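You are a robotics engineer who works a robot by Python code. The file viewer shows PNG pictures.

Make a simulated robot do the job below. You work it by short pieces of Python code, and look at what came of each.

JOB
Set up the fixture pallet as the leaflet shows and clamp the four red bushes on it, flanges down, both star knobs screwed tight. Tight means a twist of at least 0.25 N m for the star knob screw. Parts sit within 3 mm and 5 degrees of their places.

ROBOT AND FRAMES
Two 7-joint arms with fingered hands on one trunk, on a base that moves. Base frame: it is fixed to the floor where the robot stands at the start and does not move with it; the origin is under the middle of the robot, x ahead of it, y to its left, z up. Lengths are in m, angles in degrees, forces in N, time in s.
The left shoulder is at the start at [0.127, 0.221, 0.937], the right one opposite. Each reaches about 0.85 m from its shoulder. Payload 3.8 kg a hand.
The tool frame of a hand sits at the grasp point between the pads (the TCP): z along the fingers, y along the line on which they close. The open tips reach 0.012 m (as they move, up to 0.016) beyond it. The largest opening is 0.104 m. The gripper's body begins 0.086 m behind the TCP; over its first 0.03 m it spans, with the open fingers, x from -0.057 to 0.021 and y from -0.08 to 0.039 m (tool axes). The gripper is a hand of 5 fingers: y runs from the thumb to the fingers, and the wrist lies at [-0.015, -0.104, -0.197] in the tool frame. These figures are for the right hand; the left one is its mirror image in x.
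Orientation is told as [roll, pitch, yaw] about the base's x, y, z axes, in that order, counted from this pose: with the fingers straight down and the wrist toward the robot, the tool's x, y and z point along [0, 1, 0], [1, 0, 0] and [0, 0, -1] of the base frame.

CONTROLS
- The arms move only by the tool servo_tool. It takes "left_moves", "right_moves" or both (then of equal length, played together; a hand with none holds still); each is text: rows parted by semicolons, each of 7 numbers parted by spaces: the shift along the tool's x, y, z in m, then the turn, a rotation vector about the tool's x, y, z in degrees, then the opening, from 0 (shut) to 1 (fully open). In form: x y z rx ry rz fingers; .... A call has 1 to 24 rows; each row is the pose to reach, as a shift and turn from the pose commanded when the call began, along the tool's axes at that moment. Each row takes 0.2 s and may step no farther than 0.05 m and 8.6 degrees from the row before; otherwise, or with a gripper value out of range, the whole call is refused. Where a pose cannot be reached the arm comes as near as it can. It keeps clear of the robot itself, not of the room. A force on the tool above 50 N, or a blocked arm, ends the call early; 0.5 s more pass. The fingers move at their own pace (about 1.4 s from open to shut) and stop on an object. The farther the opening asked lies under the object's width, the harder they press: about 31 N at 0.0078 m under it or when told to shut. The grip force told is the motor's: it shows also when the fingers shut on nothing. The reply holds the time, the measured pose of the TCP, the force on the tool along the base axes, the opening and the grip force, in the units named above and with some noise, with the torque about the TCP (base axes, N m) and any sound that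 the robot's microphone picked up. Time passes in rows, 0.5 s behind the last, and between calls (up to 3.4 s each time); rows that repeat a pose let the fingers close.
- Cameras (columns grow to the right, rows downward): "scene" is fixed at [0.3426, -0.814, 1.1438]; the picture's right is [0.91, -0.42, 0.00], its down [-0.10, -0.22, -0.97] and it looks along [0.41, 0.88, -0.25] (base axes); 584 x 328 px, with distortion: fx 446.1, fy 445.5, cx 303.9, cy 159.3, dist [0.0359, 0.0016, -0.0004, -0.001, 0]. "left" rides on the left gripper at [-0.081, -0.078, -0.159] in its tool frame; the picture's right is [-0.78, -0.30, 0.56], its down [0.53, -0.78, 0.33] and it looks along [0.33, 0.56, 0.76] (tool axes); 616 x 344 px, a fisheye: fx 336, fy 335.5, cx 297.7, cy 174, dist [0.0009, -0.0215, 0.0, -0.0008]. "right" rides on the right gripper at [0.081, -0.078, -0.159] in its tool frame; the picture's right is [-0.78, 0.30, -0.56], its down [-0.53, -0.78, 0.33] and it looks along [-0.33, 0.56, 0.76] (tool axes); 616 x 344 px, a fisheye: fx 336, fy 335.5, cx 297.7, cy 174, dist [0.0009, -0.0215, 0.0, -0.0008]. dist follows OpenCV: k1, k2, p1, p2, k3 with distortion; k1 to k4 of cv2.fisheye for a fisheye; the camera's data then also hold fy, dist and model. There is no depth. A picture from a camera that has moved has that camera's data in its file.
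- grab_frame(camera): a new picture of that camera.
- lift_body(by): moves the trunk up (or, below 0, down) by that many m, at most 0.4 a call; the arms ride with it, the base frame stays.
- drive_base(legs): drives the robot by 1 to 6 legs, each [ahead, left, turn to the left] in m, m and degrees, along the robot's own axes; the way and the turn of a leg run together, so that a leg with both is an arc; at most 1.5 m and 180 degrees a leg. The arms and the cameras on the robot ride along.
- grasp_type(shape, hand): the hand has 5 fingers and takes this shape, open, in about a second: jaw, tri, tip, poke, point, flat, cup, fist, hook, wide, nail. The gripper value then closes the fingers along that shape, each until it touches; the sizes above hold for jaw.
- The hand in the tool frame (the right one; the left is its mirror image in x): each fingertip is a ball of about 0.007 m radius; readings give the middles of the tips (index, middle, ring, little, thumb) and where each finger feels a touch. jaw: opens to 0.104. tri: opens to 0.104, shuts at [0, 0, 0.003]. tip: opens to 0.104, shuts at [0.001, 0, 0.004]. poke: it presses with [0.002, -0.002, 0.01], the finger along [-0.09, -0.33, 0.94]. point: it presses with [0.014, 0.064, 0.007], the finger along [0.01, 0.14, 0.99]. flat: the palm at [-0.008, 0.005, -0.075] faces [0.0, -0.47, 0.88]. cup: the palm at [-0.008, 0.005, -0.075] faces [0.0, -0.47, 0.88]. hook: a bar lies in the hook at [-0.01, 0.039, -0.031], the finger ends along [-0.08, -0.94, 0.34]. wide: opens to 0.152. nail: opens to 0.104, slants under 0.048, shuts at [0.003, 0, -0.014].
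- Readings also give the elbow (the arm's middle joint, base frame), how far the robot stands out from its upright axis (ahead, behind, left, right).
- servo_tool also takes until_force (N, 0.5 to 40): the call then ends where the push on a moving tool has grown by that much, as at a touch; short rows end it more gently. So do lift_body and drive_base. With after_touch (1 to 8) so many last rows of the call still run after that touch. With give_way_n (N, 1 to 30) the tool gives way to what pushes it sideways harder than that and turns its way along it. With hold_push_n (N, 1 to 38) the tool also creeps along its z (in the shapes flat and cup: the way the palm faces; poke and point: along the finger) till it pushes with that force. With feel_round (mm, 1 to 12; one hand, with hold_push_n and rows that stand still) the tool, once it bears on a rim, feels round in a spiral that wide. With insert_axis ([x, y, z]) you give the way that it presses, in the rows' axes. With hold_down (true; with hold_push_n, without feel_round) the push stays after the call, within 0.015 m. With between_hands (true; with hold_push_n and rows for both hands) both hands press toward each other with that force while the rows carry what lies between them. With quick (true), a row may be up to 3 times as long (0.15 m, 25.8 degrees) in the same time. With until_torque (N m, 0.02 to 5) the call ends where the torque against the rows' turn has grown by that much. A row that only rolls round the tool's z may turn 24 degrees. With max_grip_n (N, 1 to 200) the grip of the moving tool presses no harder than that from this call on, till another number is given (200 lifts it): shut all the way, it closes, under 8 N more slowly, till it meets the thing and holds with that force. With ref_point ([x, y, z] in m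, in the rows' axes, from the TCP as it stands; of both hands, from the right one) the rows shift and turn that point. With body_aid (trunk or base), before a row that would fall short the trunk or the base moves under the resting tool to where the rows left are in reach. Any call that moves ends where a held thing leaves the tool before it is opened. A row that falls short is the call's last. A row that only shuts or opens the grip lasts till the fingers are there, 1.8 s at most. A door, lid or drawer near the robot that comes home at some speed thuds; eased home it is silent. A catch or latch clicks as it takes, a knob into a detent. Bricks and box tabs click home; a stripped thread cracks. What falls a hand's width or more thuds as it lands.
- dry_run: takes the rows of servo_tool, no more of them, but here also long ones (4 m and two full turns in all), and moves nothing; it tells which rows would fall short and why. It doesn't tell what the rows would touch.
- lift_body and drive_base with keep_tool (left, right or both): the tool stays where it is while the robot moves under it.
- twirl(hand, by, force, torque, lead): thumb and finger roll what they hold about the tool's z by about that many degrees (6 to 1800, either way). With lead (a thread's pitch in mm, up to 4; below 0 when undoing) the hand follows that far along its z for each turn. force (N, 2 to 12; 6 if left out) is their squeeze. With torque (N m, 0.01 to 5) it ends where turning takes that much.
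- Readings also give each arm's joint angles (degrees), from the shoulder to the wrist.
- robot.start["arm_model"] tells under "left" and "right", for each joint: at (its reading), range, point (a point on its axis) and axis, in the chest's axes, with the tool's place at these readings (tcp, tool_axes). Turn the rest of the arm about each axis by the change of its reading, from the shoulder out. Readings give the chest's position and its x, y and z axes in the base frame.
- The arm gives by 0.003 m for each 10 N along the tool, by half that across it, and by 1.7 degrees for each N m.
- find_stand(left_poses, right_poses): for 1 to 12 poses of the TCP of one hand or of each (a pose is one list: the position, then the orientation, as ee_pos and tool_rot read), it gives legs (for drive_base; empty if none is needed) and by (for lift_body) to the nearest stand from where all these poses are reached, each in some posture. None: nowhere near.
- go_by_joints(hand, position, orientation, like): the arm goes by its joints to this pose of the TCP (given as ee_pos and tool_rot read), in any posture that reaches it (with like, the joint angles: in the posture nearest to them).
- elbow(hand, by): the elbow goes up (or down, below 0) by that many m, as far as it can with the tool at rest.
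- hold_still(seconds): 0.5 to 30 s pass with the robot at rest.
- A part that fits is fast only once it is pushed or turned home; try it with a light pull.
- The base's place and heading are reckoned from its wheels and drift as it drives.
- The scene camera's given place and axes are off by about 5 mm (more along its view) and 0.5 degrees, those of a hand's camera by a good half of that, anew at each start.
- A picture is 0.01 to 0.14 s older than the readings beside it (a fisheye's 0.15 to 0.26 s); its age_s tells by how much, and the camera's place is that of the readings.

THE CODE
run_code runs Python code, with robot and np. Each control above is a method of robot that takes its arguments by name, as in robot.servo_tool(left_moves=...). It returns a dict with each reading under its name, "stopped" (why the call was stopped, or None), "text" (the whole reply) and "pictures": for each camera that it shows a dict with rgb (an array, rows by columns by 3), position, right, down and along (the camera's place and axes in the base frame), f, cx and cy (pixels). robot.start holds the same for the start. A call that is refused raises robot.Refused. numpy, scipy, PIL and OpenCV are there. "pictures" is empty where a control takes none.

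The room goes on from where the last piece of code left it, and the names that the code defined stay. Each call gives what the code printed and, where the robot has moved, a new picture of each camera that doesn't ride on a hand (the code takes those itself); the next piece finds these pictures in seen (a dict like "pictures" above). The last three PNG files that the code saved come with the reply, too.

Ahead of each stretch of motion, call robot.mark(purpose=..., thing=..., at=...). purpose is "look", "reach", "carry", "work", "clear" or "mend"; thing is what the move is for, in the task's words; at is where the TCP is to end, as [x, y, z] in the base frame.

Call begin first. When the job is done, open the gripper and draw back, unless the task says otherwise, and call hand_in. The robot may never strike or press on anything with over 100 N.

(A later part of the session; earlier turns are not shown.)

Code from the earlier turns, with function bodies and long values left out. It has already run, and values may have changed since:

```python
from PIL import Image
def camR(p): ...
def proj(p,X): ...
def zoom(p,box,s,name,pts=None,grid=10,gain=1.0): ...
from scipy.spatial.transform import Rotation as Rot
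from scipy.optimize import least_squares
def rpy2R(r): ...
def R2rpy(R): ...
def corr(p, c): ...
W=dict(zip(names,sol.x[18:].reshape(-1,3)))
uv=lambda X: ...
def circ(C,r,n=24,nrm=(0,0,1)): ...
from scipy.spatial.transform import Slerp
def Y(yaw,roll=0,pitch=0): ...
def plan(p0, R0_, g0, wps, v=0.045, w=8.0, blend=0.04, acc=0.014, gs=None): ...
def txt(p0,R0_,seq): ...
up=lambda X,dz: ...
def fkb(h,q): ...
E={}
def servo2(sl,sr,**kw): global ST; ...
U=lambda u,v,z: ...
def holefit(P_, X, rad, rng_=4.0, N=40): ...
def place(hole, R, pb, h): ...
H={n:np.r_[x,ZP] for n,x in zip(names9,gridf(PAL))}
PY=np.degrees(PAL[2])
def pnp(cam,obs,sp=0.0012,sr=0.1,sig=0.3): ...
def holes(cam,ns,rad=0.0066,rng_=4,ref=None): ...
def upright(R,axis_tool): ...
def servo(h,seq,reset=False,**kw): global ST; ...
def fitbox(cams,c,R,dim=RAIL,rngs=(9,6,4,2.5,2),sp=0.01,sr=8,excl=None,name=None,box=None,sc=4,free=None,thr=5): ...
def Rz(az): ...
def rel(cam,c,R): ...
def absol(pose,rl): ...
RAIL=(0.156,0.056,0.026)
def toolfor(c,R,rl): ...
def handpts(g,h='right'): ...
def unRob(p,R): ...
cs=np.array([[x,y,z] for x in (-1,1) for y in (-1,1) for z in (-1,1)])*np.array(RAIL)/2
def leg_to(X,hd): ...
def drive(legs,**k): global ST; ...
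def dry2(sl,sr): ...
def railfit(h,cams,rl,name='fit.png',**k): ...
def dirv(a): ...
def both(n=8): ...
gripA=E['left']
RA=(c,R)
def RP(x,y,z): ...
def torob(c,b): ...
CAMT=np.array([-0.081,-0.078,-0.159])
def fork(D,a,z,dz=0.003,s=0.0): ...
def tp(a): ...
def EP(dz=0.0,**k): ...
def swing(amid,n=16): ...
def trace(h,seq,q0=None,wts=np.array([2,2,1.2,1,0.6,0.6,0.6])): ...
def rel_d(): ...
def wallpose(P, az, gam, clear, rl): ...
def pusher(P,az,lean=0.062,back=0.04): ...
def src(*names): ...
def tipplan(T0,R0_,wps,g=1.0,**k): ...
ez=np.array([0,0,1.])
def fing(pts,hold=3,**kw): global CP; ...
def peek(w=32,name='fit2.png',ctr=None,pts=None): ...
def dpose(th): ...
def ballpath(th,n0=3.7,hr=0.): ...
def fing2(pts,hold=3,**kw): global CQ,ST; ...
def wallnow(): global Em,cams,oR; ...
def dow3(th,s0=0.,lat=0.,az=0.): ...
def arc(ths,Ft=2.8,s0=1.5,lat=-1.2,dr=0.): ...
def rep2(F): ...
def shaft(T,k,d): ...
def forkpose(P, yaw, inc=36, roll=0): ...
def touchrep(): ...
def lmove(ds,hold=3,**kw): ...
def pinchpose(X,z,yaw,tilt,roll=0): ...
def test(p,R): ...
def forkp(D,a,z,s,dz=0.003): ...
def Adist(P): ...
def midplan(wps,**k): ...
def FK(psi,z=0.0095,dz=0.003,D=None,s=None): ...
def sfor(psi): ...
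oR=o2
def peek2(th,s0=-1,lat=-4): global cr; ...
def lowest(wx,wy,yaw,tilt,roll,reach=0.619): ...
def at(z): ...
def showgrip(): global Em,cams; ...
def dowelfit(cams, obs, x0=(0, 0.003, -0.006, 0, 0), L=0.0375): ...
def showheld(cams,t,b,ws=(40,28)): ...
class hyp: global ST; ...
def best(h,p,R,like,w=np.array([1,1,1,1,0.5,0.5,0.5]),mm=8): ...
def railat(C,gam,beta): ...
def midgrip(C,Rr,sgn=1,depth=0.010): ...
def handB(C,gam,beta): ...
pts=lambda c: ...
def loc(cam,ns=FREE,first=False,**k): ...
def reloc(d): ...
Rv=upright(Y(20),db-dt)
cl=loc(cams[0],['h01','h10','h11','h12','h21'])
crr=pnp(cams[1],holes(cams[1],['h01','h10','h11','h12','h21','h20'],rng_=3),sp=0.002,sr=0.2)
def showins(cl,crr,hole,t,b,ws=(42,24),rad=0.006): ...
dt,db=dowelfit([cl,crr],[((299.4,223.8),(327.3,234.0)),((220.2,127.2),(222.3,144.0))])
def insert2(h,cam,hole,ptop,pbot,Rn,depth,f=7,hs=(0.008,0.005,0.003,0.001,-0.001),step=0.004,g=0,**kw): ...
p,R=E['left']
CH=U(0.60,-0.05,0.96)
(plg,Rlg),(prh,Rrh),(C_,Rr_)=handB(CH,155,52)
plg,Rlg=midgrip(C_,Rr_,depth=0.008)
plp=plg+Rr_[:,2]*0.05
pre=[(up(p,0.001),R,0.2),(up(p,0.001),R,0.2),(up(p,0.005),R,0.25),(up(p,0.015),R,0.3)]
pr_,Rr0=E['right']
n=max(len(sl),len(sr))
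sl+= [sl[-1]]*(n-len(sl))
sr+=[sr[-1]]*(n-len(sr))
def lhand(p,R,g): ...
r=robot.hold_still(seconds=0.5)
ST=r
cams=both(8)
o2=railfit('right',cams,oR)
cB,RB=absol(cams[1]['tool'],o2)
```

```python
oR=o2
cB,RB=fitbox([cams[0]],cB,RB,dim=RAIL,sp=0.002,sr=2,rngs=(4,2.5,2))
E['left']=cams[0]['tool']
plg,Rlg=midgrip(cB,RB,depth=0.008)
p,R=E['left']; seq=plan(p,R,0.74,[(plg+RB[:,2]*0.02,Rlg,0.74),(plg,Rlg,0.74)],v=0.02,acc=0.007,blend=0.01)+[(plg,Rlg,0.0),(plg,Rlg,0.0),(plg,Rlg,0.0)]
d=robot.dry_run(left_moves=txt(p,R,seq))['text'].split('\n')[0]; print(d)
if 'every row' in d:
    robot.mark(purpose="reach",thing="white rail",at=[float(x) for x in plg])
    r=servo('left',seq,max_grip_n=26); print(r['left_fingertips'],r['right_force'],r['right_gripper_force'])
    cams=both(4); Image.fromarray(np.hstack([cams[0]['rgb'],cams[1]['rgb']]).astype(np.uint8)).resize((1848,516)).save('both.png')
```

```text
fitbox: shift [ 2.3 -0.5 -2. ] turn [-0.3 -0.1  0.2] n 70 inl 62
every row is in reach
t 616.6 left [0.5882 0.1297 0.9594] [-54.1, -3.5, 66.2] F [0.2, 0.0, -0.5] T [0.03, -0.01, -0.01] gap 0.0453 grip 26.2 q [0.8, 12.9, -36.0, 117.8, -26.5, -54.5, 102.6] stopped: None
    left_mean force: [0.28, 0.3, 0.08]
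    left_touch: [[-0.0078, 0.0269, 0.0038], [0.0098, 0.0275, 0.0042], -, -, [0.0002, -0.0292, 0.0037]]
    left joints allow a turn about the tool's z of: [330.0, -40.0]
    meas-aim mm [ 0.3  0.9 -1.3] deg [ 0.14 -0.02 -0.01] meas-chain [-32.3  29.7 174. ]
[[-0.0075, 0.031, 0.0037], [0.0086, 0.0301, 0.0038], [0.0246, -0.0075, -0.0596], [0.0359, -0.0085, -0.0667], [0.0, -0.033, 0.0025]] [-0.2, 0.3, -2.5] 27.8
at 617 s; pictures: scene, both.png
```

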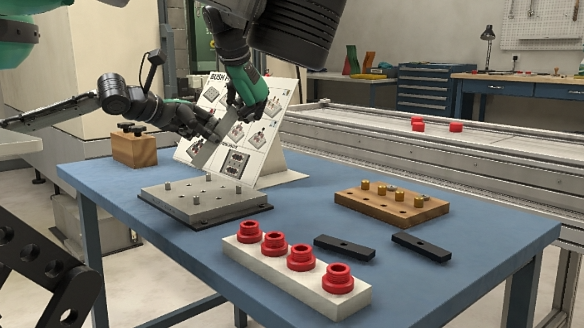

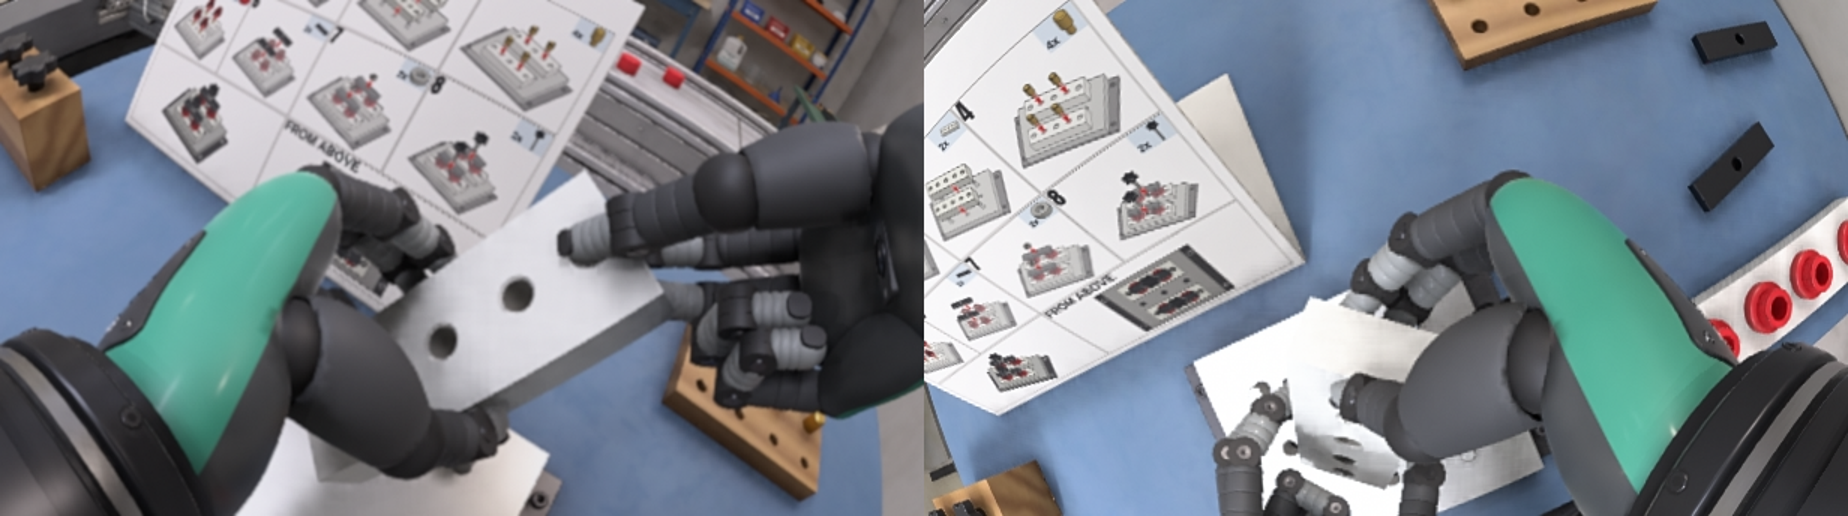

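```python
cB,RB=fitbox([cams[0]],cB,RB,dim=RAIL,sp=0.003,sr=3,rngs=(5,3,2))
oL=rel(cams[0],cB,RB); print((oL[0]*1000).round(1),oL[1].round(3))
p,R=E['right']; a_=RB[:,0]
pre=[(p,R,g) for g in (0.17,0.25,0.36,0.48,0.58)]
RV=rpy2R([20,5,40]); PV=U(0.60,-0.27,0.97)
sr=pre+plan(p,R,0.58,[(p-a_*0.05,R,0.58),(PV+np.array([0,0,0.04]),Slerp([0,1],Rot.from_matrix([R,RV]))(0.85).as_matrix(),0.5),(PV,RV,0.5)],v=0.04,w=8,acc=0.012,blend=0.04)
print(len(sr))
for (q,m),s in zip(trace('right',sr),sr): print(q.round(0),round(m),uv(s[0]).round(3),round(s[0][2],3))
d=robot.dry_run(right_moves=txt(p,R,sr))['text'].split('\n')[0]; print(d)
```

```text
fitbox: shift [-0.   1.2 -1.9] turn [-1.   0.6 -0.7] n 81 inl 74
[1.  0.1 3.7] [[ 1.    -0.008 -0.004]
 [-0.008 -1.     0.025]
 [-0.004 -0.025 -1.   ]]
18
[ 67.  40. -73. 109.  53. -77. 137.] 35 [ 0.632 -0.078  1.01 ] 1.01
[ 67.  40. -73. 109.  53. -77. 137.] 35 [ 0.632 -0.078  1.01 ] 1.01
[ 67.  40. -73. 109.  53. -77. 137.] 35 [ 0.632 -0.078  1.01 ] 1.01
[ 67.  40. -73. 109.  53. -77. 137.] 35 [ 0.632 -0.078  1.01 ] 1.01
[ 67.  40. -73. 109.  53. -77. 137.] 35 [ 0.632 -0.078  1.01 ] 1.01
[ 67.  41. -71. 109.  54. -77. 136.] 35 [ 0.637 -0.083  1.02 ] 1.02
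[ 67.  42. -68. 109.  56. -79. 133.] 35 [ 0.646 -0.094  1.038] 1.038
[ 67.  45. -66. 110.  58. -78. 126.] 34 [ 0.648 -0.113  1.046] 1.046
[ 66.  50. -67. 113.  59. -75. 118.] 31 [ 0.642 -0.134  1.042] 1.042
[ 65.  55. -67. 115.  60. -71. 109.] 29 [ 0.635 -0.155  1.037] 1.037
[ 64.  60. -67. 117.  62. -66.  99.] 27 [ 0.629 -0.176  1.032] 1.032
[ 63.  65. -67. 119.  64. -62.  89.] 25 [ 0.622 -0.198  1.027] 1.027
[ 62.  69. -67. 120.  66. -58.  78.] 24 [ 0.616 -0.219  1.022] 1.022
[ 60.  74. -66. 121.  70. -54.  67.] 23 [ 0.609 -0.24   1.017] 1.017
[ 58.  77. -66. 121.  73. -51.  55.] 23 [ 0.603 -0.26   1.011] 1.011
[ 58.  78. -68. 120.  75. -47.  46.] 24 [ 0.6   -0.27   0.995] 0.995
[ 57.  78. -69. 119.  75. -45.  40.] 25 [ 0.6   -0.27   0.978] 0.978
[ 56.  77. -70. 118.  74. -44.  37.] 26 [ 0.6  -0.27  0.97] 0.97
every row is in reach
at 617 s; pictures: scene
```

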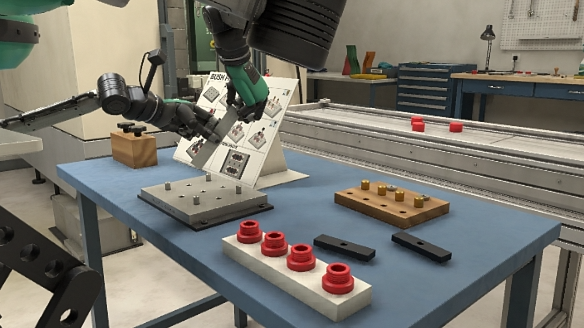

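```python
def railgoal(row,h,like):
    c=(H['h%d0'%row]+H['h%d2'%row])/2; a=H['h%d2'%row]-H['h%d0'%row]; a[2]=0; a/=np.linalg.norm(a); a*=np.sign(a@like)
    return up(c,0.013+h),np.c_[a,np.cross(ez,a),ez]
cg,Rg_=railgoal(0,0.031,ev3 if 'ev3' in globals() else np.r_[dirv(107),0])
ph,Rh=toolfor(cg,Rg_,oL); print(R2rpy(Rh))
pl_,Rl_=E['left']
sl=[(pl_,Rl_,0)]*9+plan(pl_,Rl_,0,[(up(ph,0.035),Rh,0),(ph,Rh,0)],v=0.035,w=7.5,acc=0.011,blend=0.025)
print(len(sl),[round((absol(s[:2],oL)[0]+cs@absol(s[:2],oL)[1].T)[:,2].min(),3) for s in sl[9:]])
for q,m in trace('left',sl[9:])[::3]: print(q.round(0),round(m))
if len(sl)<=24 and dry2(sl,sr):
    robot.mark(purpose="carry",thing="white rail",at=[float(x) for x in up(ph,-0.031)])
    r=servo2(sl,sr); r=robot.hold_still(seconds=0.5); ST=r
    cams=both(8); Image.fromarray(np.hstack([cams[0]['rgb'],cams[1]['rgb']]).astype(np.uint8)).resize((1848,516)).save('both.png')
```

```text
[-0.2302 -1.4582 16.2121]
22 [np.float64(0.883), np.float64(0.882), np.float64(0.88), np.float64(0.879), np.float64(0.879), np.float64(0.88), np.float64(0.882), np.float64(0.884), np.float64(0.887), np.float64(0.889), np.float64(0.889), np.float64(0.868), np.float64(0.857)]
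[  1.  13. -36. 118. -25. -55. 100.] 26
[  1.  16. -33. 122. -13. -60.  76.] 22
[  3.  16. -32. 123.  -4. -69.  52.] 21
[  6.  15. -33. 122.  -1. -79.  32.] 22
[  5.  16. -35. 118.  -2. -76.  28.] 26
every row is in reach
t 623.6 left [0.5067 0.1358 0.8744] [-0.2, -1.3, 16.4] F [0.3, 0.6, 0.2] T [-0.02, 0.02, 0.0] gap 0.0441 grip 26.4 q [20.8, 32.0, -52.2, 118.0, 6.8, -75.1, 48.4] stopped: None
    left_touch: [[-0.0082, 0.0266, 0.0044], [0.0093, 0.0274, 0.0041], -, -, [-0.0003, -0.0289, 0.0027]]
    left joints allow a turn about the tool's z of: [230.0, -80.0]
    right joints allow a turn about the tool's z of: [150.0, -190.0]
t 623.6 right [ 0.6526 -0.0808  0.968 ] [20.1, 5.2, 39.5] F [0.7, -0.1, -1.3] T [-0.02, -0.01, 0.0] gap 0.0524 grip 0.1 q [59.1, 77.1, -73.5, 117.8, 74.3, -42.8, 37.9] stopped: None
    left joints allow a turn about the tool's z of: [230.0, -80.0]
    right joints allow a turn about the tool's z of: [150.0, -190.0]
at 624 s; pictures: scene, both.png
```

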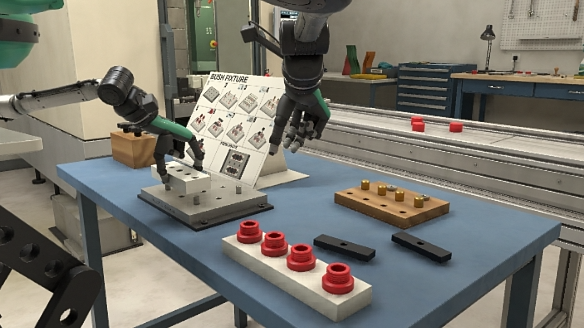

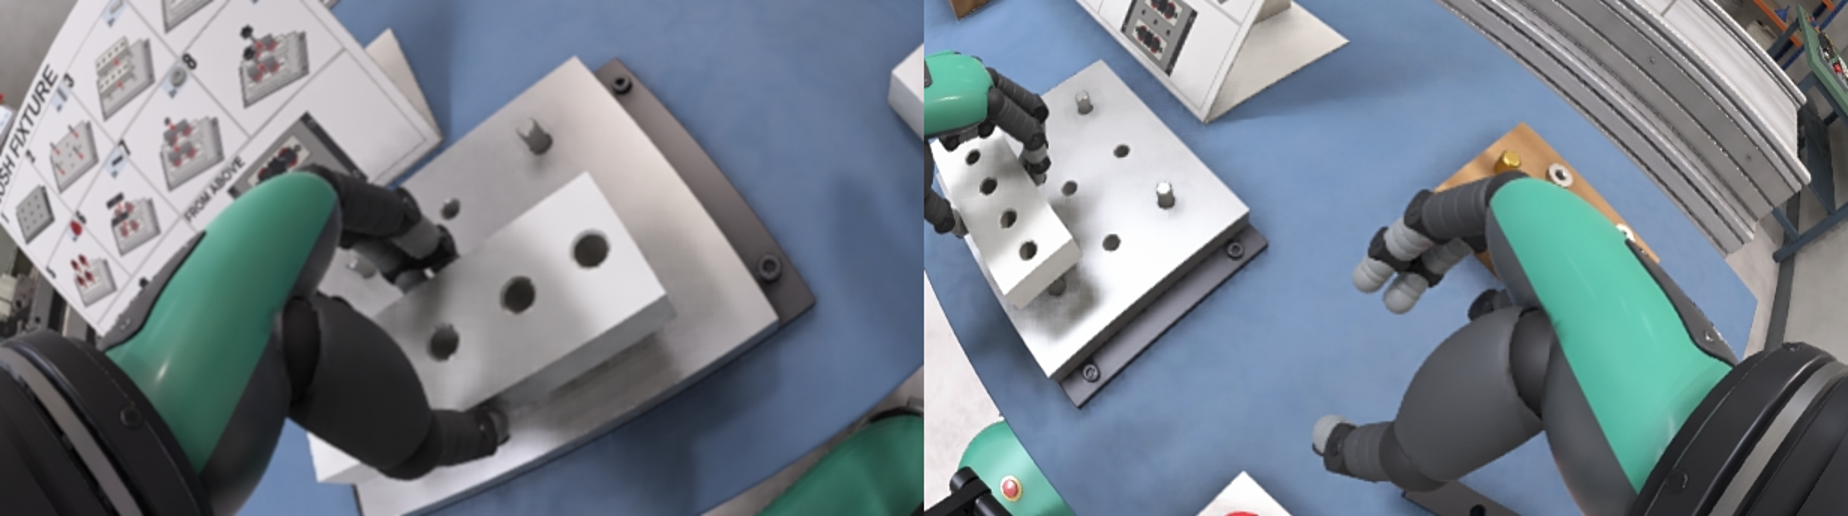

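```python
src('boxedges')
cr2=pnp(cams[1],holes(cams[1],['h10','h11','h21'],rng_=4),sp=0.002,sr=0.15)
pu=W['pc10']-W['pc00']; pv=W['pc11']-W['pc10']; print(np.linalg.norm(pu),np.linalg.norm(pv),((W['pc00']+W['pc11'])/2-H['h11'])*1000)
RPAL=Rz(PY); PDIM=(np.linalg.norm(pu),np.linalg.norm(pv),0.018); cpal=up(H['h11'],-0.009)
c1,R1=fitbox([crr,cr2],cpal,RPAL,dim=PDIM,name='fit.png',rngs=(3,2,2),free=[0.002,0.002,0.0001,0.001,0.001,0.02])
```

```text
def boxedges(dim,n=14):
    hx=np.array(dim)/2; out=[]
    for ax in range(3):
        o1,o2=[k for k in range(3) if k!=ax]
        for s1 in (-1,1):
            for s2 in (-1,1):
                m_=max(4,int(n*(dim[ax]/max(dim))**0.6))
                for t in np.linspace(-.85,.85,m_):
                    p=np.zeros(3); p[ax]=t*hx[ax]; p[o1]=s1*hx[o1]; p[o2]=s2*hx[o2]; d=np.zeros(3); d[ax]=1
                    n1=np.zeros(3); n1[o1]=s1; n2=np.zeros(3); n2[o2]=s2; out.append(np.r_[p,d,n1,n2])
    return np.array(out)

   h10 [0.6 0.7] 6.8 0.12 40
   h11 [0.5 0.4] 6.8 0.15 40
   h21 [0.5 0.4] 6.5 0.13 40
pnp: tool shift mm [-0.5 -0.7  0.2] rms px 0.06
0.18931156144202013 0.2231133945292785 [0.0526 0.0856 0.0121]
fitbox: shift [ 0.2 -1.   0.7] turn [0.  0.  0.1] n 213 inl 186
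at 624 s; pictures: fit.png
```

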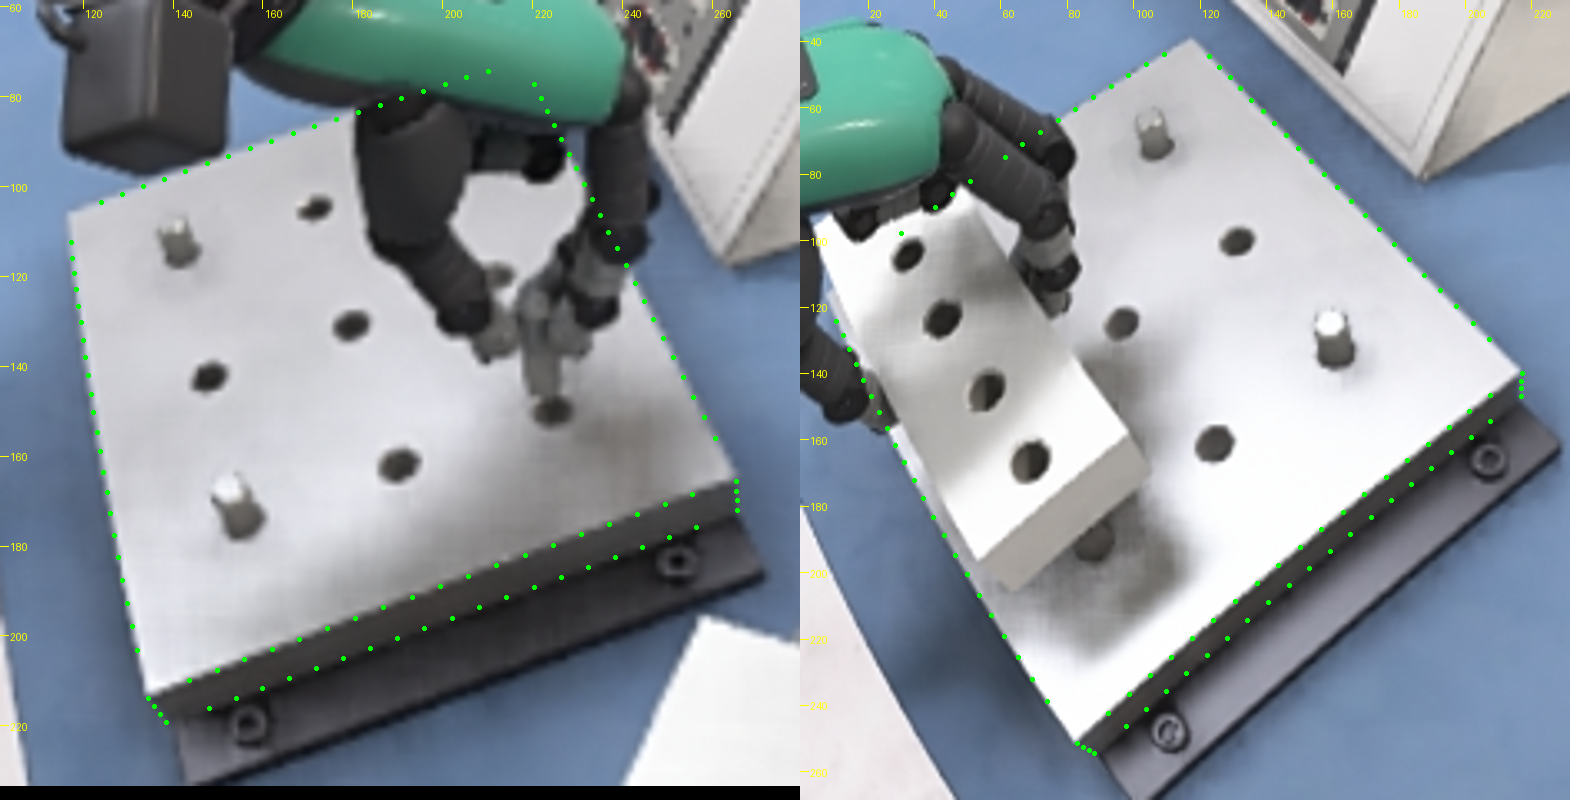

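```python
RH=[-0.064,-0.034,0,0.034,0.064]
def holeobs(cam,Xs,rad=0.0066,rng_=4,tol=0.001):
    ob=[]
    for i,X in enumerate(Xs):
        u_=proj(cam,X)[0]
        if not(10<u_[0]<605 and 10<u_[1]<334): continue
        f=holefit(cam,X,rad,rng_)
        if f and abs(f[1]-rad)<tol and f[3]>=34 and f[2]<0.45 and np.linalg.norm(f[0]-X)<0.005: ob.append((i,proj(cam,f[0])[0],f[1]))
    return ob
def bundle(cams,c,R,fixed,pts,skip=(),hold=0,rl=None,sp=0.0015):
    # fixed: per camera [(X,px)]; pts: part points (part frame); returns corrected cameras and part pose
    obs=[holeobs(cam,[c+R@q for q in pts]) for cam in cams]
    obs=[[o for o in ob if (k,o[0]) not in skip] for k,ob in enumerate(obs)]
    print([[(o[0],round(o[2]*1000,1)) for o in ob] for ob in obs])
    def un(x): return c+x[:3],Rot.from_rotvec(x[3:6]).as_matrix()@R,[corr(cam,x[6+6*k:12+6*k]) for k,cam in enumerate(cams)]
    def res(x):
        c_,R_,cs_=un(x); out=[x[:3]/0.004,(R.T@x[3:6])/np.radians([0.7,1.5,1.5])]
        for k,cam in enumerate(cs_):
            out+=[x[6+6*k:9+6*k]/sp,x[9+6*k:12+6*k]/np.radians(0.15)]
            for X,u_ in fixed[k]: out.append((proj(cam,X)[0]-u_)/0.2)
            for i,u_,_ in obs[k]: out.append((proj(cam,c_+R_@pts[i])[0]-u_)/0.2)
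        return np.concatenate(out)
    s=least_squares(res,np.zeros(6+6*len(cams)),x_scale=0.001,loss='huber',f_scale=1.5); c_,R_,cs_=un(s.x)
    for q,cam in zip(cs_,cams):
        p,Rt=cam['tool']; D=camR(q).T@camR(cam); q['tool']=(q['position']+D@(p-cam['position']),D@Rt); print('  tool shift',((q['tool'][0]-p)*1000).round(1))
    print('  part shift',(s.x[:3]*1000).round(1),np.degrees(s.x[3:6]).round(2),'max res',np.abs(s.fun).max().round(1)); return cs_,c_,R_
cB,RB=absol(cams[0]['tool'],oL); cB,RB=fitbox([cams[0],cr2],cB,RB,dim=RAIL,name='fit.png',sp=0.003,sr=3,rngs=(5,3,2))
RPT=[np.array([x,0,0.013]) for x in RH]
fx_=[holes(cams[0],['h21']),holes(cams[1],['h10','h11','h21'])]
cc,cB2,RB2=bundle(list(cams),cB,RB,fx_,RPT)
oL=rel(cc[0],cB2,RB2); print((oL[0]*1000).round(1),oL[1].round(3))
for j,x in ((0,-0.064),(2,0.064)): print(((cB2+RB2@np.array([x,0,-0.013])-H['h0%d'%j])*1000).round(1))
print(RB2[:,2].round(3))
pts=lambda c: np.vstack([proj(c,circ(cB2+RB2@q,0.0066,10)) for q in RPT]+[proj(c,circ(up(H[n],z),0.006,10)) for n in ('h00','h20','h22') for z in (0,0.0175)])
a=zoom(cc[0],(260,60,480,280),4.5,'fit2.png',pts=pts(cc[0]),grid=20); b=zoom(cc[1],(0,50,190,240),5.2,'fit2.png',pts=pts(cc[1]),grid=20)
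cv_=Image.new('RGB',(a.width+b.width,a.height)); cv_.paste(a,(0,0)); cv_.paste(b,(a.width,0)); cv_.save('fit2.png')
```

```text
fitbox: shift [-0.1 -0.  -0.6] turn [0.8 0.1 0.1] n 163 inl 143
   h21 [-0.4 -0.5] 6.3 0.27 40
   h10 [0.6 0.7] 6.8 0.12 40
   h11 [0.5 0.4] 6.8 0.15 40
   h21 [0.5 0.4] 6.5 0.13 40
[[(0, np.float64(6.1)), (1, np.float64(6.9)), (2, np.float64(6.4))], [(0, np.float64(6.3)), (1, np.float64(6.2)), (2, np.float64(7.2)), (3, np.float64(6.1))]]
  tool shift [-0.2  0.   0.8]
  tool shift [-0.4 -0.3 -0.1]
  part shift [ 0.1  0.4 -1. ] [0.11 0.04 0.04] max res 7.2
[1.3 0.3 6.1] [[ 1.    -0.012 -0.018]
 [-0.012 -1.     0.023]
 [-0.018 -0.023 -1.   ]]
[-0.1  1.4 30.2]
[-0.9  1.2 32.1]
[ 0.003 -0.015  1.   ]
at 624 s; pictures: fit.png, fit2.png
```

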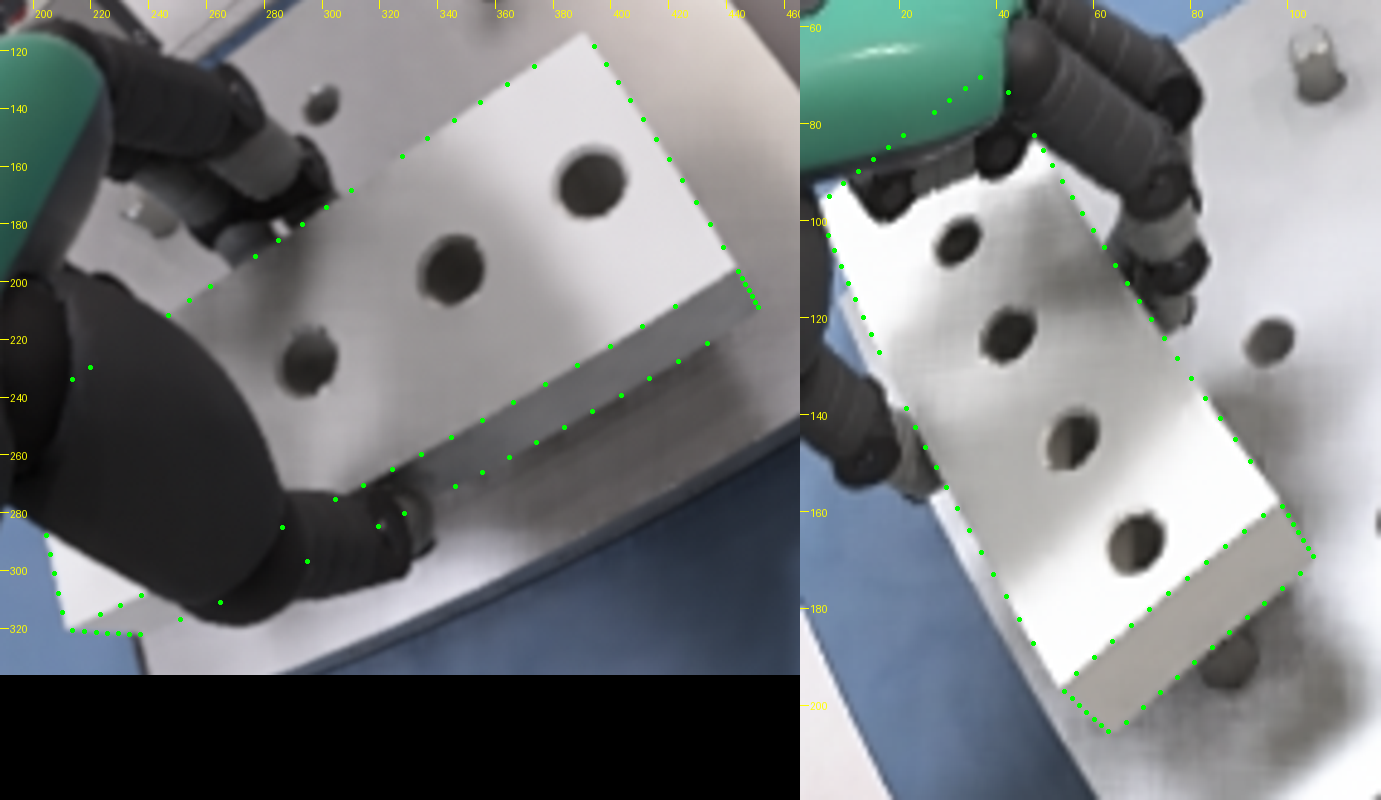

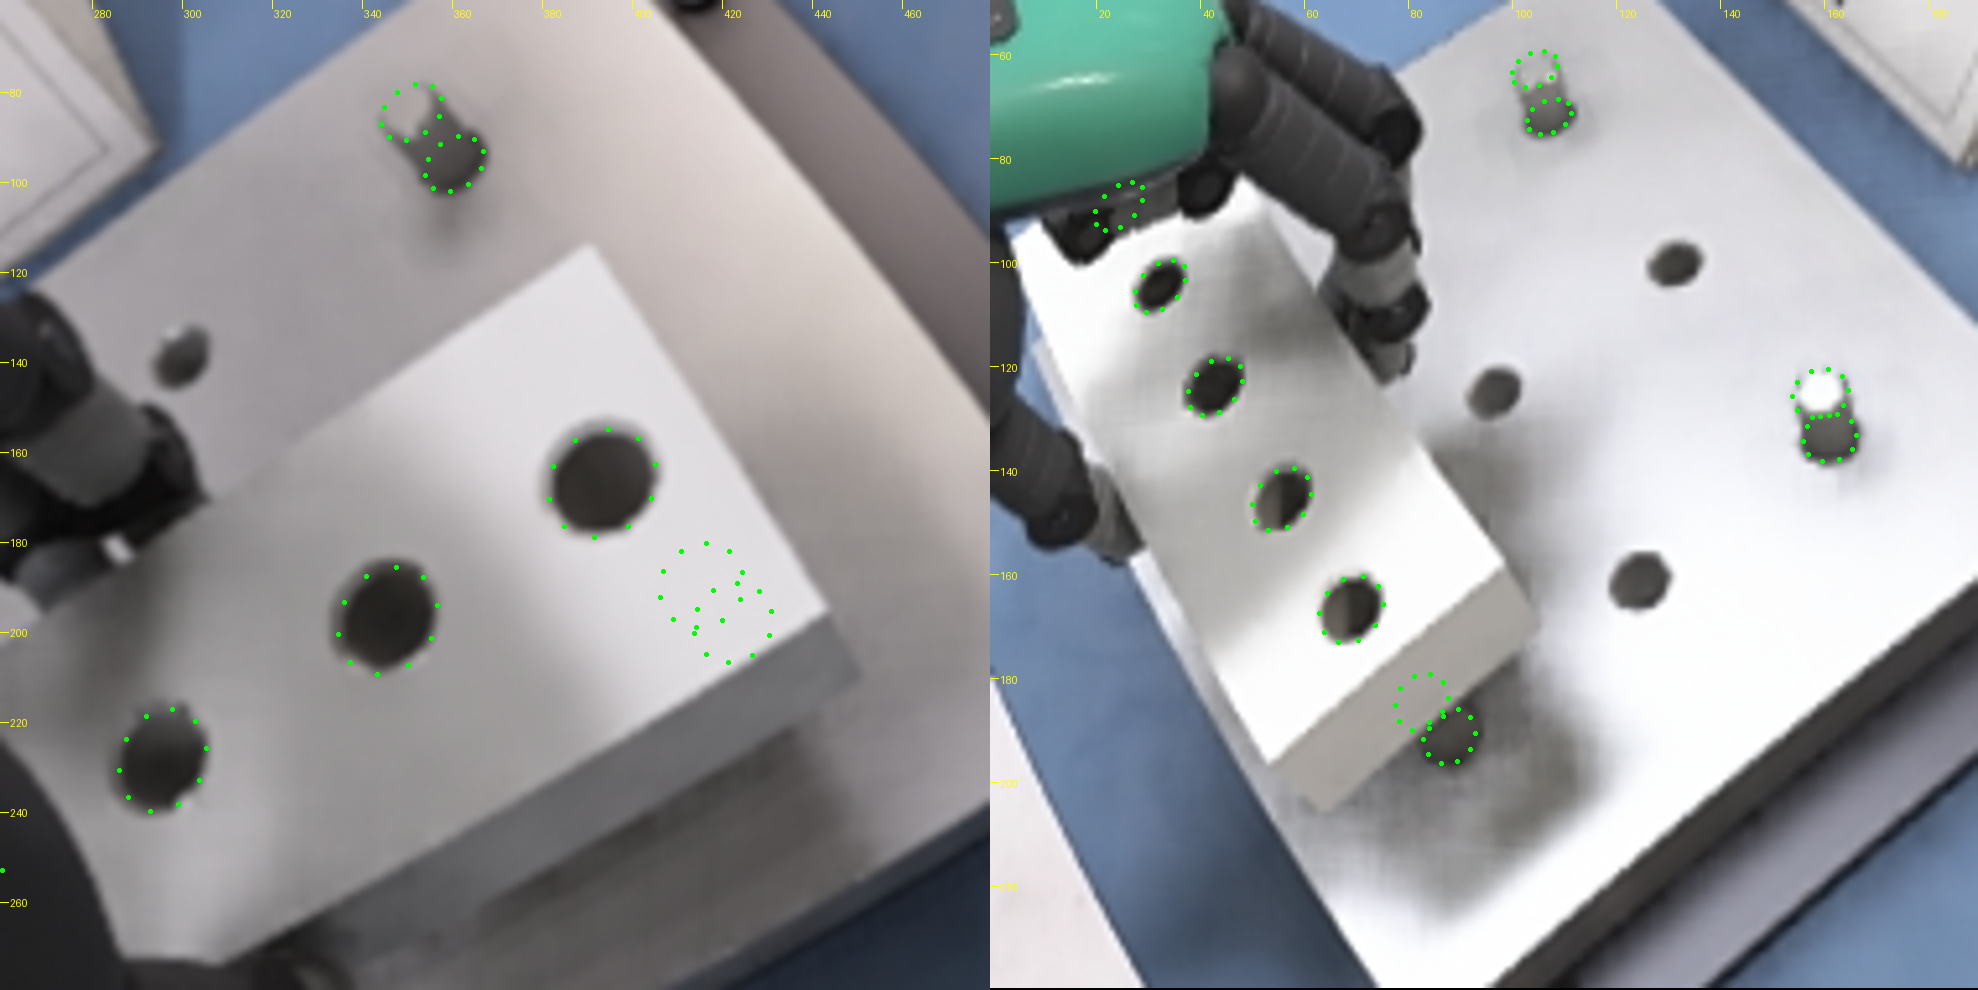

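```python
def lower_part(h,cam,rl,goal,hs,f=6,g=0,n0=2,**kw):
    E[h]=cam['tool']; p0,R0_=E[h]; pg,Rg=toolfor(goal[0],goal[1],rl); sl_=Slerp([0,1],Rot.from_matrix([R0_,Rg]))
    seq=[]
    for i,z in enumerate(hs):
        k=min(1,(i+1)/n0); q=up(pg,z); q[:2]=p0[:2]+(pg[:2]-p0[:2])*k; seq.append((q,sl_(k).as_matrix(),g))
    robot.mark(purpose="work",thing=THING,at=[float(x) for x in pg])
    r=servo(h,seq,reset=True,until_force=f,**kw); print('above goal mm',((E[h][0]-pg)*1000).round(1)); return r
THING="white rail"
goal=railgoal(0,0.0,RB2[:,0])
r=lower_part('left',cc[0],oL,goal,(0.027,0.024,0.021,0.019,0.017,0.014,0.010,0.006,0.003,0.001,-0.001,-0.0025),f=7)
cams=both(6); Image.fromarray(np.hstack([cams[0]['rgb'],cams[1]['rgb']]).astype(np.uint8)).resize((1848,516)).save('both.png')
cr2=pnp(cams[1],holes(cams[1],['h10','h11','h21'],rng_=4),sp=0.002,sr=0.15)
cB,RB=fitbox([cr2],*goal,dim=RAIL,name='fit.png',sp=0.005,sr=3,rngs=(5,3,2))
```

```text
t 627.0 left [0.5055 0.1344 0.8439] [-1.0, -1.6, 15.9] F [0.3, 0.7, 3.5] T [0.02, -0.03, 0.08] gap 0.0406 grip 26.2 q [19.7, 32.3, -54.0, 114.0, 5.3, -69.3, 49.7] stopped: None
    left_touch: [[-0.0085, 0.0273, 0.0042], [0.0084, 0.0271, 0.0054], -, -, [0.0004, -0.0296, 0.0033]]
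    left joints allow a turn about the tool's z of: [220.0, -90.0]
    meas-aim mm [-0.2  0.1  1.2] deg [ 0.11 -0.24 -0.11] meas-chain [-116.2   37.9   91.9]
above goal mm [-0.2  0.1 -1.3]
   h10 [-0.2  0.7] 6.8 0.12 40
   h11 [-0.   0.1] 6.5 0.22 40
   h21 [-0.6  0.3] 6.5 0.13 40
pnp: tool shift mm [ 0.2 -1.1  0.9] rms px 0.12
fitbox: shift [-0.3 -0.1  1.6] turn [ 0.2  0.2 -0.1] n 89 inl 78
at 627 s; pictures: scene, both.png, fit.png
```

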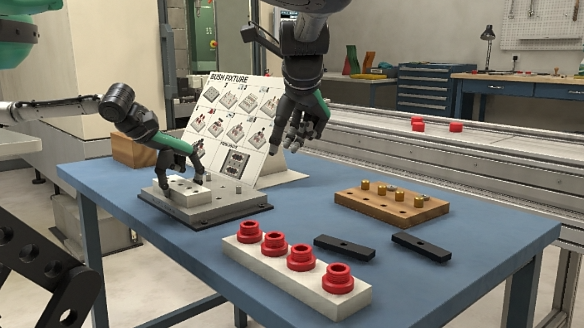

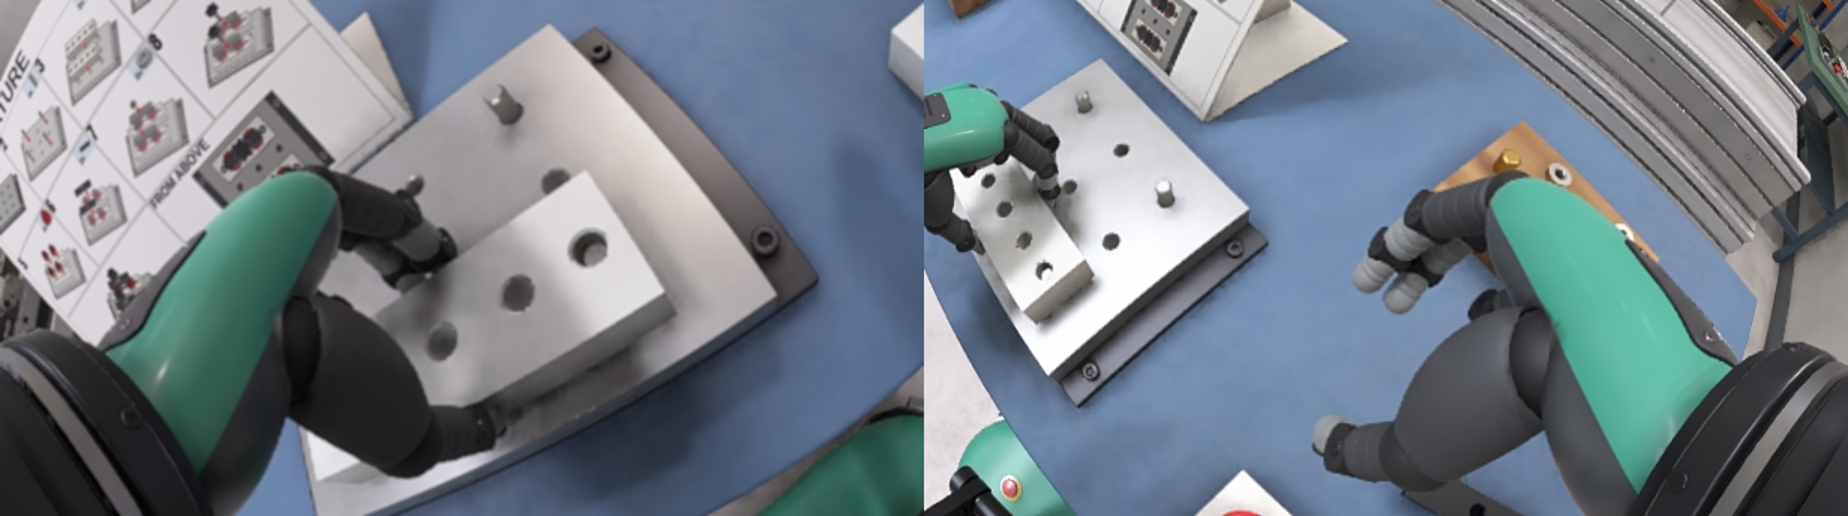

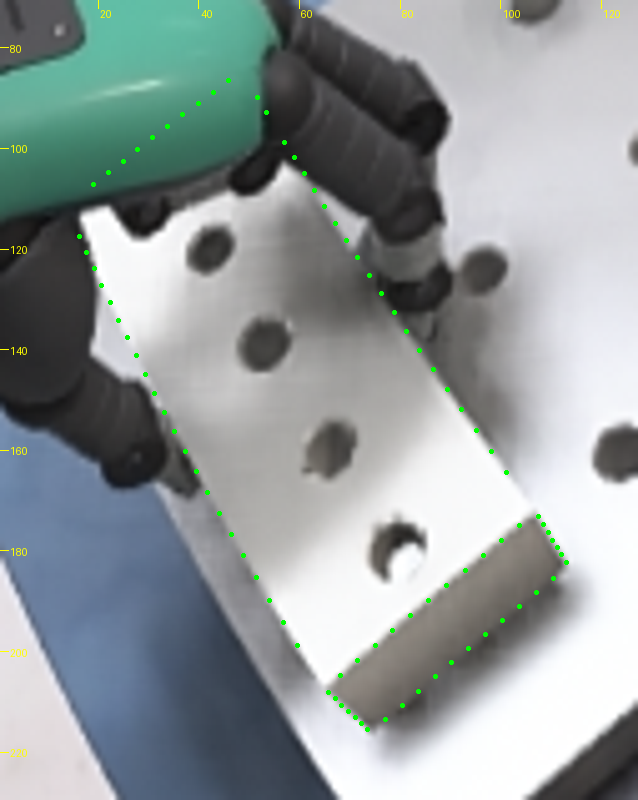

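```python
print(gripA[0],R2rpy(gripA[1]),uv(gripA[0]),uv(RA[0]),RA[1].round(3))
hd=ST['robot x, y, heading'][2]
RTa=Rz(hd-17.2)@gripA[1]
p,R=E['left']; pre=[(up(p,0.001),R,0.62),(up(p,0.001),R,0.7),(up(p,0.008),R,0.7)]
sl=pre+plan(pre[-1][0],R,0.7,[(up(p,0.06),R,0.7),(RP(0.43,0.29,0.93),RTa,0.6)],v=0.045,blend=0.04)
pr_,Rr0=E['right']
sr=plan(pr_,Rr0,0.5,[(RP(0.36,-0.42,0.96),Y(hd),0.4),(RP(0.17,-0.52,0.92),Y(hd-25),0.3)],v=0.04,blend=0.1)
for (q,m),s in list(zip(trace('left',sl),sl))[::2]: print('L',q.round(0),round(m))
for (q,m),s in list(zip(trace('right',sr),sr))[::2]: print('R',q.round(0),round(m),unRob(fkb('right',q)[2][3],np.eye(3))[0].round(2))
print(len(sl),len(sr)); dry2(sl,sr)
```

```text
[0.4882 0.4668 0.1436] [-27.1284  -2.8878  21.2428] [0.6044 0.3016 0.1436] [0.6023 0.2977 0.0768] [[ 0.     0.212 -0.977]
 [ 0.001 -0.977 -0.212]
 [-1.    -0.001 -0.   ]]
L [ 20.  33. -55. 114.   5. -69.  50.] 30
L [ 21.  33. -54. 115.   6. -70.  50.] 29
L [ 21.  33. -51. 120.   9. -76.  48.] 24
L [ 13.  48. -37. 126.  22. -65.  50.] 18
L [  1.  65. -22. 125.  39. -46.  53.] 19
L [-10.  82. -16. 119.  55. -25.  54.] 25
R [ 61.  80. -75. 119.  74. -42.  38.] 25 [ 0.09 -0.5   1.23]
R [ -6.  89. -11. 123.  70. -40.  37.] 21 [ 0.05 -0.51  1.25]
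R [  4. 112. -34. 126.  61. -20.  52.] 18 [ 0.04 -0.49  1.36]
R [ 13. 120. -53. 129.  30. -15.  80.] 15 [ 0.01 -0.48  1.39]
R [ 21. 126. -71. 131.  -1. -14. 112.] 13 [-0.02 -0.47  1.41]
R [ 27. 130. -87. 132. -28. -16. 137.] 12 [-0.05 -0.46  1.42]
R [ 29. 131. -94. 131. -41. -18. 150.] 13 [-0.06 -0.46  1.42]
12 13
every row is in reach
at 627 s; pictures: scene
```

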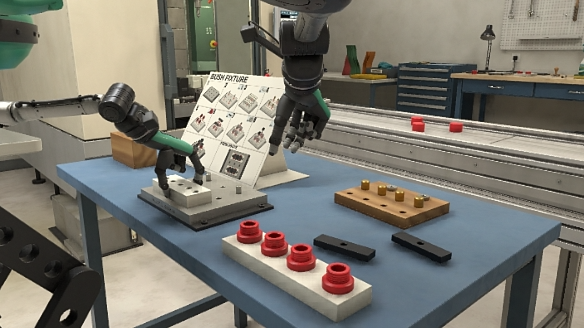

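```python
sl=pre+plan(pre[-1][0],R,0.7,[(up(p,0.06),R,0.7),(RP(0.44,0.17,0.92),Y(hd-5),0.6)],v=0.045,blend=0.04)
d=robot.dry_run(left_moves=txt(p,R,sl))['text'].split('\n')[0]; print(d)
robot.mark(purpose="clear",thing="white rail",at=[float(x) for x in sl[-1][0]])
r=servo('left',sl+[sl[-1]])
cams=both(6)
cr2=pnp(cams[1],holes(cams[1],['h10','h11','h12','h21'],rng_=4),sp=0.002,sr=0.15)
cl2=pnp(cams[0],holes(cams[0],['h10','h11','h12','h21'],rng_=4),sp=0.002,sr=0.15)
cB,RB=fitbox([cl2,cr2],*goal,dim=RAIL,name='fit.png',sp=0.005,sr=3,rngs=(5,3,2))
cc,cB2,RB2=bundle([cl2,cr2],cB,RB,[holes(c,['h10','h11','h12','h21']) for c in (cl2,cr2)],RPT); print('rail - goal',((cB2-goal[0])*1000).round(1))
```

```text
every row is in reach
t 631.5 left [0.4785 0.2587 0.9176] [0.0, 0.3, 23.0] F [-0.4, -0.1, 0.7] T [0.0, -0.02, -0.04] gap 0.062 grip 0.1 q [20.7, 47.7, -38.6, 122.0, 23.6, -73.9, 45.8] stopped: None
    left joints allow a turn about the tool's z of: [220.0, -60.0]
    meas-aim mm [-0.5  1.9 -2.4] deg [-0.12  0.28 -0.1 ] meas-chain [-111.    34.9   98.6]
   h10 [0.2 0.6] 6.7 0.15 40
   h11 [0.1 0.1] 6.6 0.21 40
   h12 [ 0.6 -0. ] 6.4 0.23 40
   h21 [-0.   0.2] 6.5 0.26 40
pnp: tool shift mm [-0.1 -1.   0.9] rms px 0.1
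   h10 [-0.3 -1.2] 6.5 0.14 40
   h11 [ 0.1 -1.7] 6.6 0.19 40
   h12 [ 0.3 -2. ] 6.6 0.16 40
   h21 [-0.5 -1.6] 6.4 0.22 40
pnp: tool shift mm [-1.   1.5  1.8] rms px 0.13
fitbox: shift [-0.4  0.7  1.3] turn [ 0.3 -0.3  0.2] n 185 inl 183
   h10 [-0.1  0. ] 6.6 0.13 40
   h11 [ 0.1 -0.1] 6.6 0.19 40
   h12 [ 0.1 -0. ] 6.6 0.17 40
   h21 [-0.2  0.1] 6.5 0.26 40
   h10 [0.1 0.2] 6.7 0.14 40
   h11 [-0.2 -0.2] 6.7 0.18 40
   h12 [ 0.3 -0.1] 6.4 0.2 40
   h21 [-0.1 -0. ] 6.5 0.28 40
[[(0, np.float64(6.2)), (1, np.float64(6.0)), (2, np.float64(6.4)), (3, np.float64(6.1)), (4, np.float64(6.4))], [(1, np.float64(6.1)), (2, np.float64(6.3)), (3, np.float64(6.0)), (4, np.float64(6.6))]]
  tool shift [-0.1  0.2  0.4]
  tool shift [ 0.2 -0.3  0.5]
  part shift [-0.   0.1 -1.4] [-0.1  -0.03 -0.09] max res 2.0
rail - goal [-0.4  0.8 -0. ]
at 632 s; pictures: scene, fit.png
```

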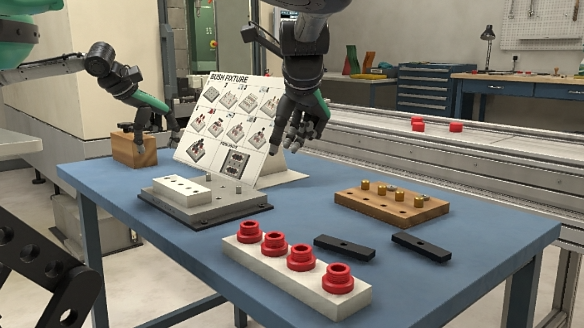

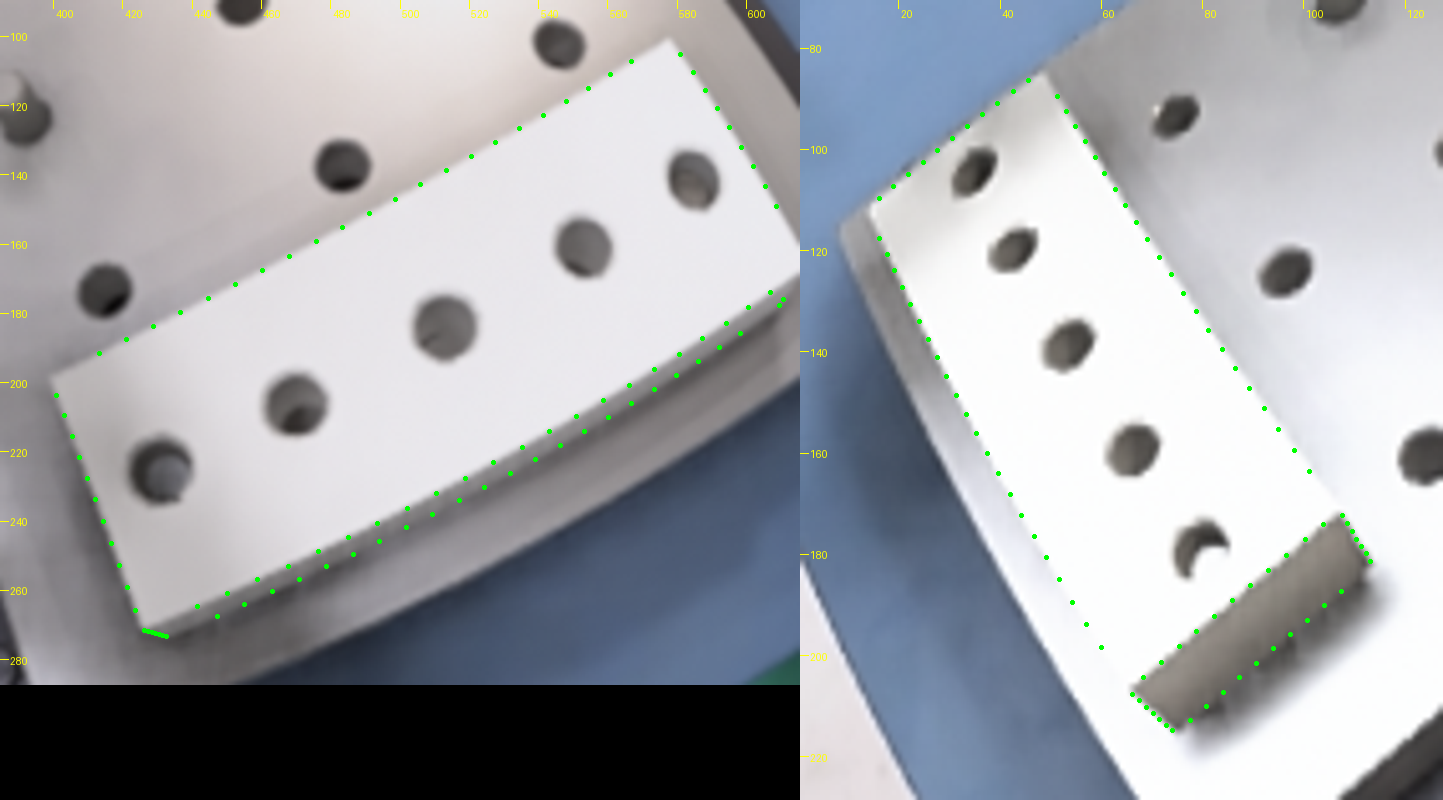

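```python
XB=U(-0.15,-0.015,0); leg=leg_to(XB,17.2); print(leg)
robot.mark(purpose="mend",thing="white rail",at=[float(x) for x in gripA[0]])
r=drive([leg])
hd=ST['robot x, y, heading'][2]
RTa=Rz(hd-17.2)@gripA[1]
pl_,Rl_=E['left']; pr_,Rr0=E['right']
sl=plan(pl_,Rl_,0.6,[(RP(0.44,0.30,0.545),RTa,0.58)],v=0.045)
sr=plan(pr_,Rr0,0.5,[(RP(0.32,-0.33,0.64),Y(hd+10),0.5)],v=0.045)
for (q,m),s in list(zip(trace('left',sl),sl))[::2]: print('L',q.round(0),round(m))
for (q,m),s in list(zip(trace('right',sr),sr))[::2]: print('R',q.round(0),round(m),unRob(fkb('right',q)[2][3],np.eye(3))[0].round(2))
print(len(sl),len(sr)); dry2(sl,sr)
```

```text
[-0.27030141779702127, 0.15806145671292468, -10.900000000000002]
t 634.0 [-0.143, -0.0554, 17.0] [-0.153  -0.0106  0.    ] None F [0.6, -0.6, 0.2] [-0.2, 0.8, -0.7] out [0.513, 0.377, 0.502, 0.57]
Traceback (most recent call last):
  File "code324", line 9, in <module>
    for (q,m),s in list(zip(trace('left',sl),sl))[::2]: print('L',q.round(0),round(m))
                            ~~~~~^^^^^^^^^^^
  File "code227", line 4, in trace
    Q,El,mg=sols(h,p,R,360); k=np.argmin((((Q-q)*wts)**2).sum(1)); q=Q[k]; out.append((q,mg[k]))
            ~~~~^^^^^^^^^^^
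  File "code17", line 8, in sols
    cp,cR=chestnow(); Q,El,mg,w=aik(h,cR.T@(np.array(X)-cp),cR.T@R,n); ok=mg>2; return Q[ok],El[ok]@cR.T+cp,mg[ok]
                      ^^^^^^^^^
TypeError: cannot unpack non-iterable NoneType object
at 634 s; pictures: scene
```

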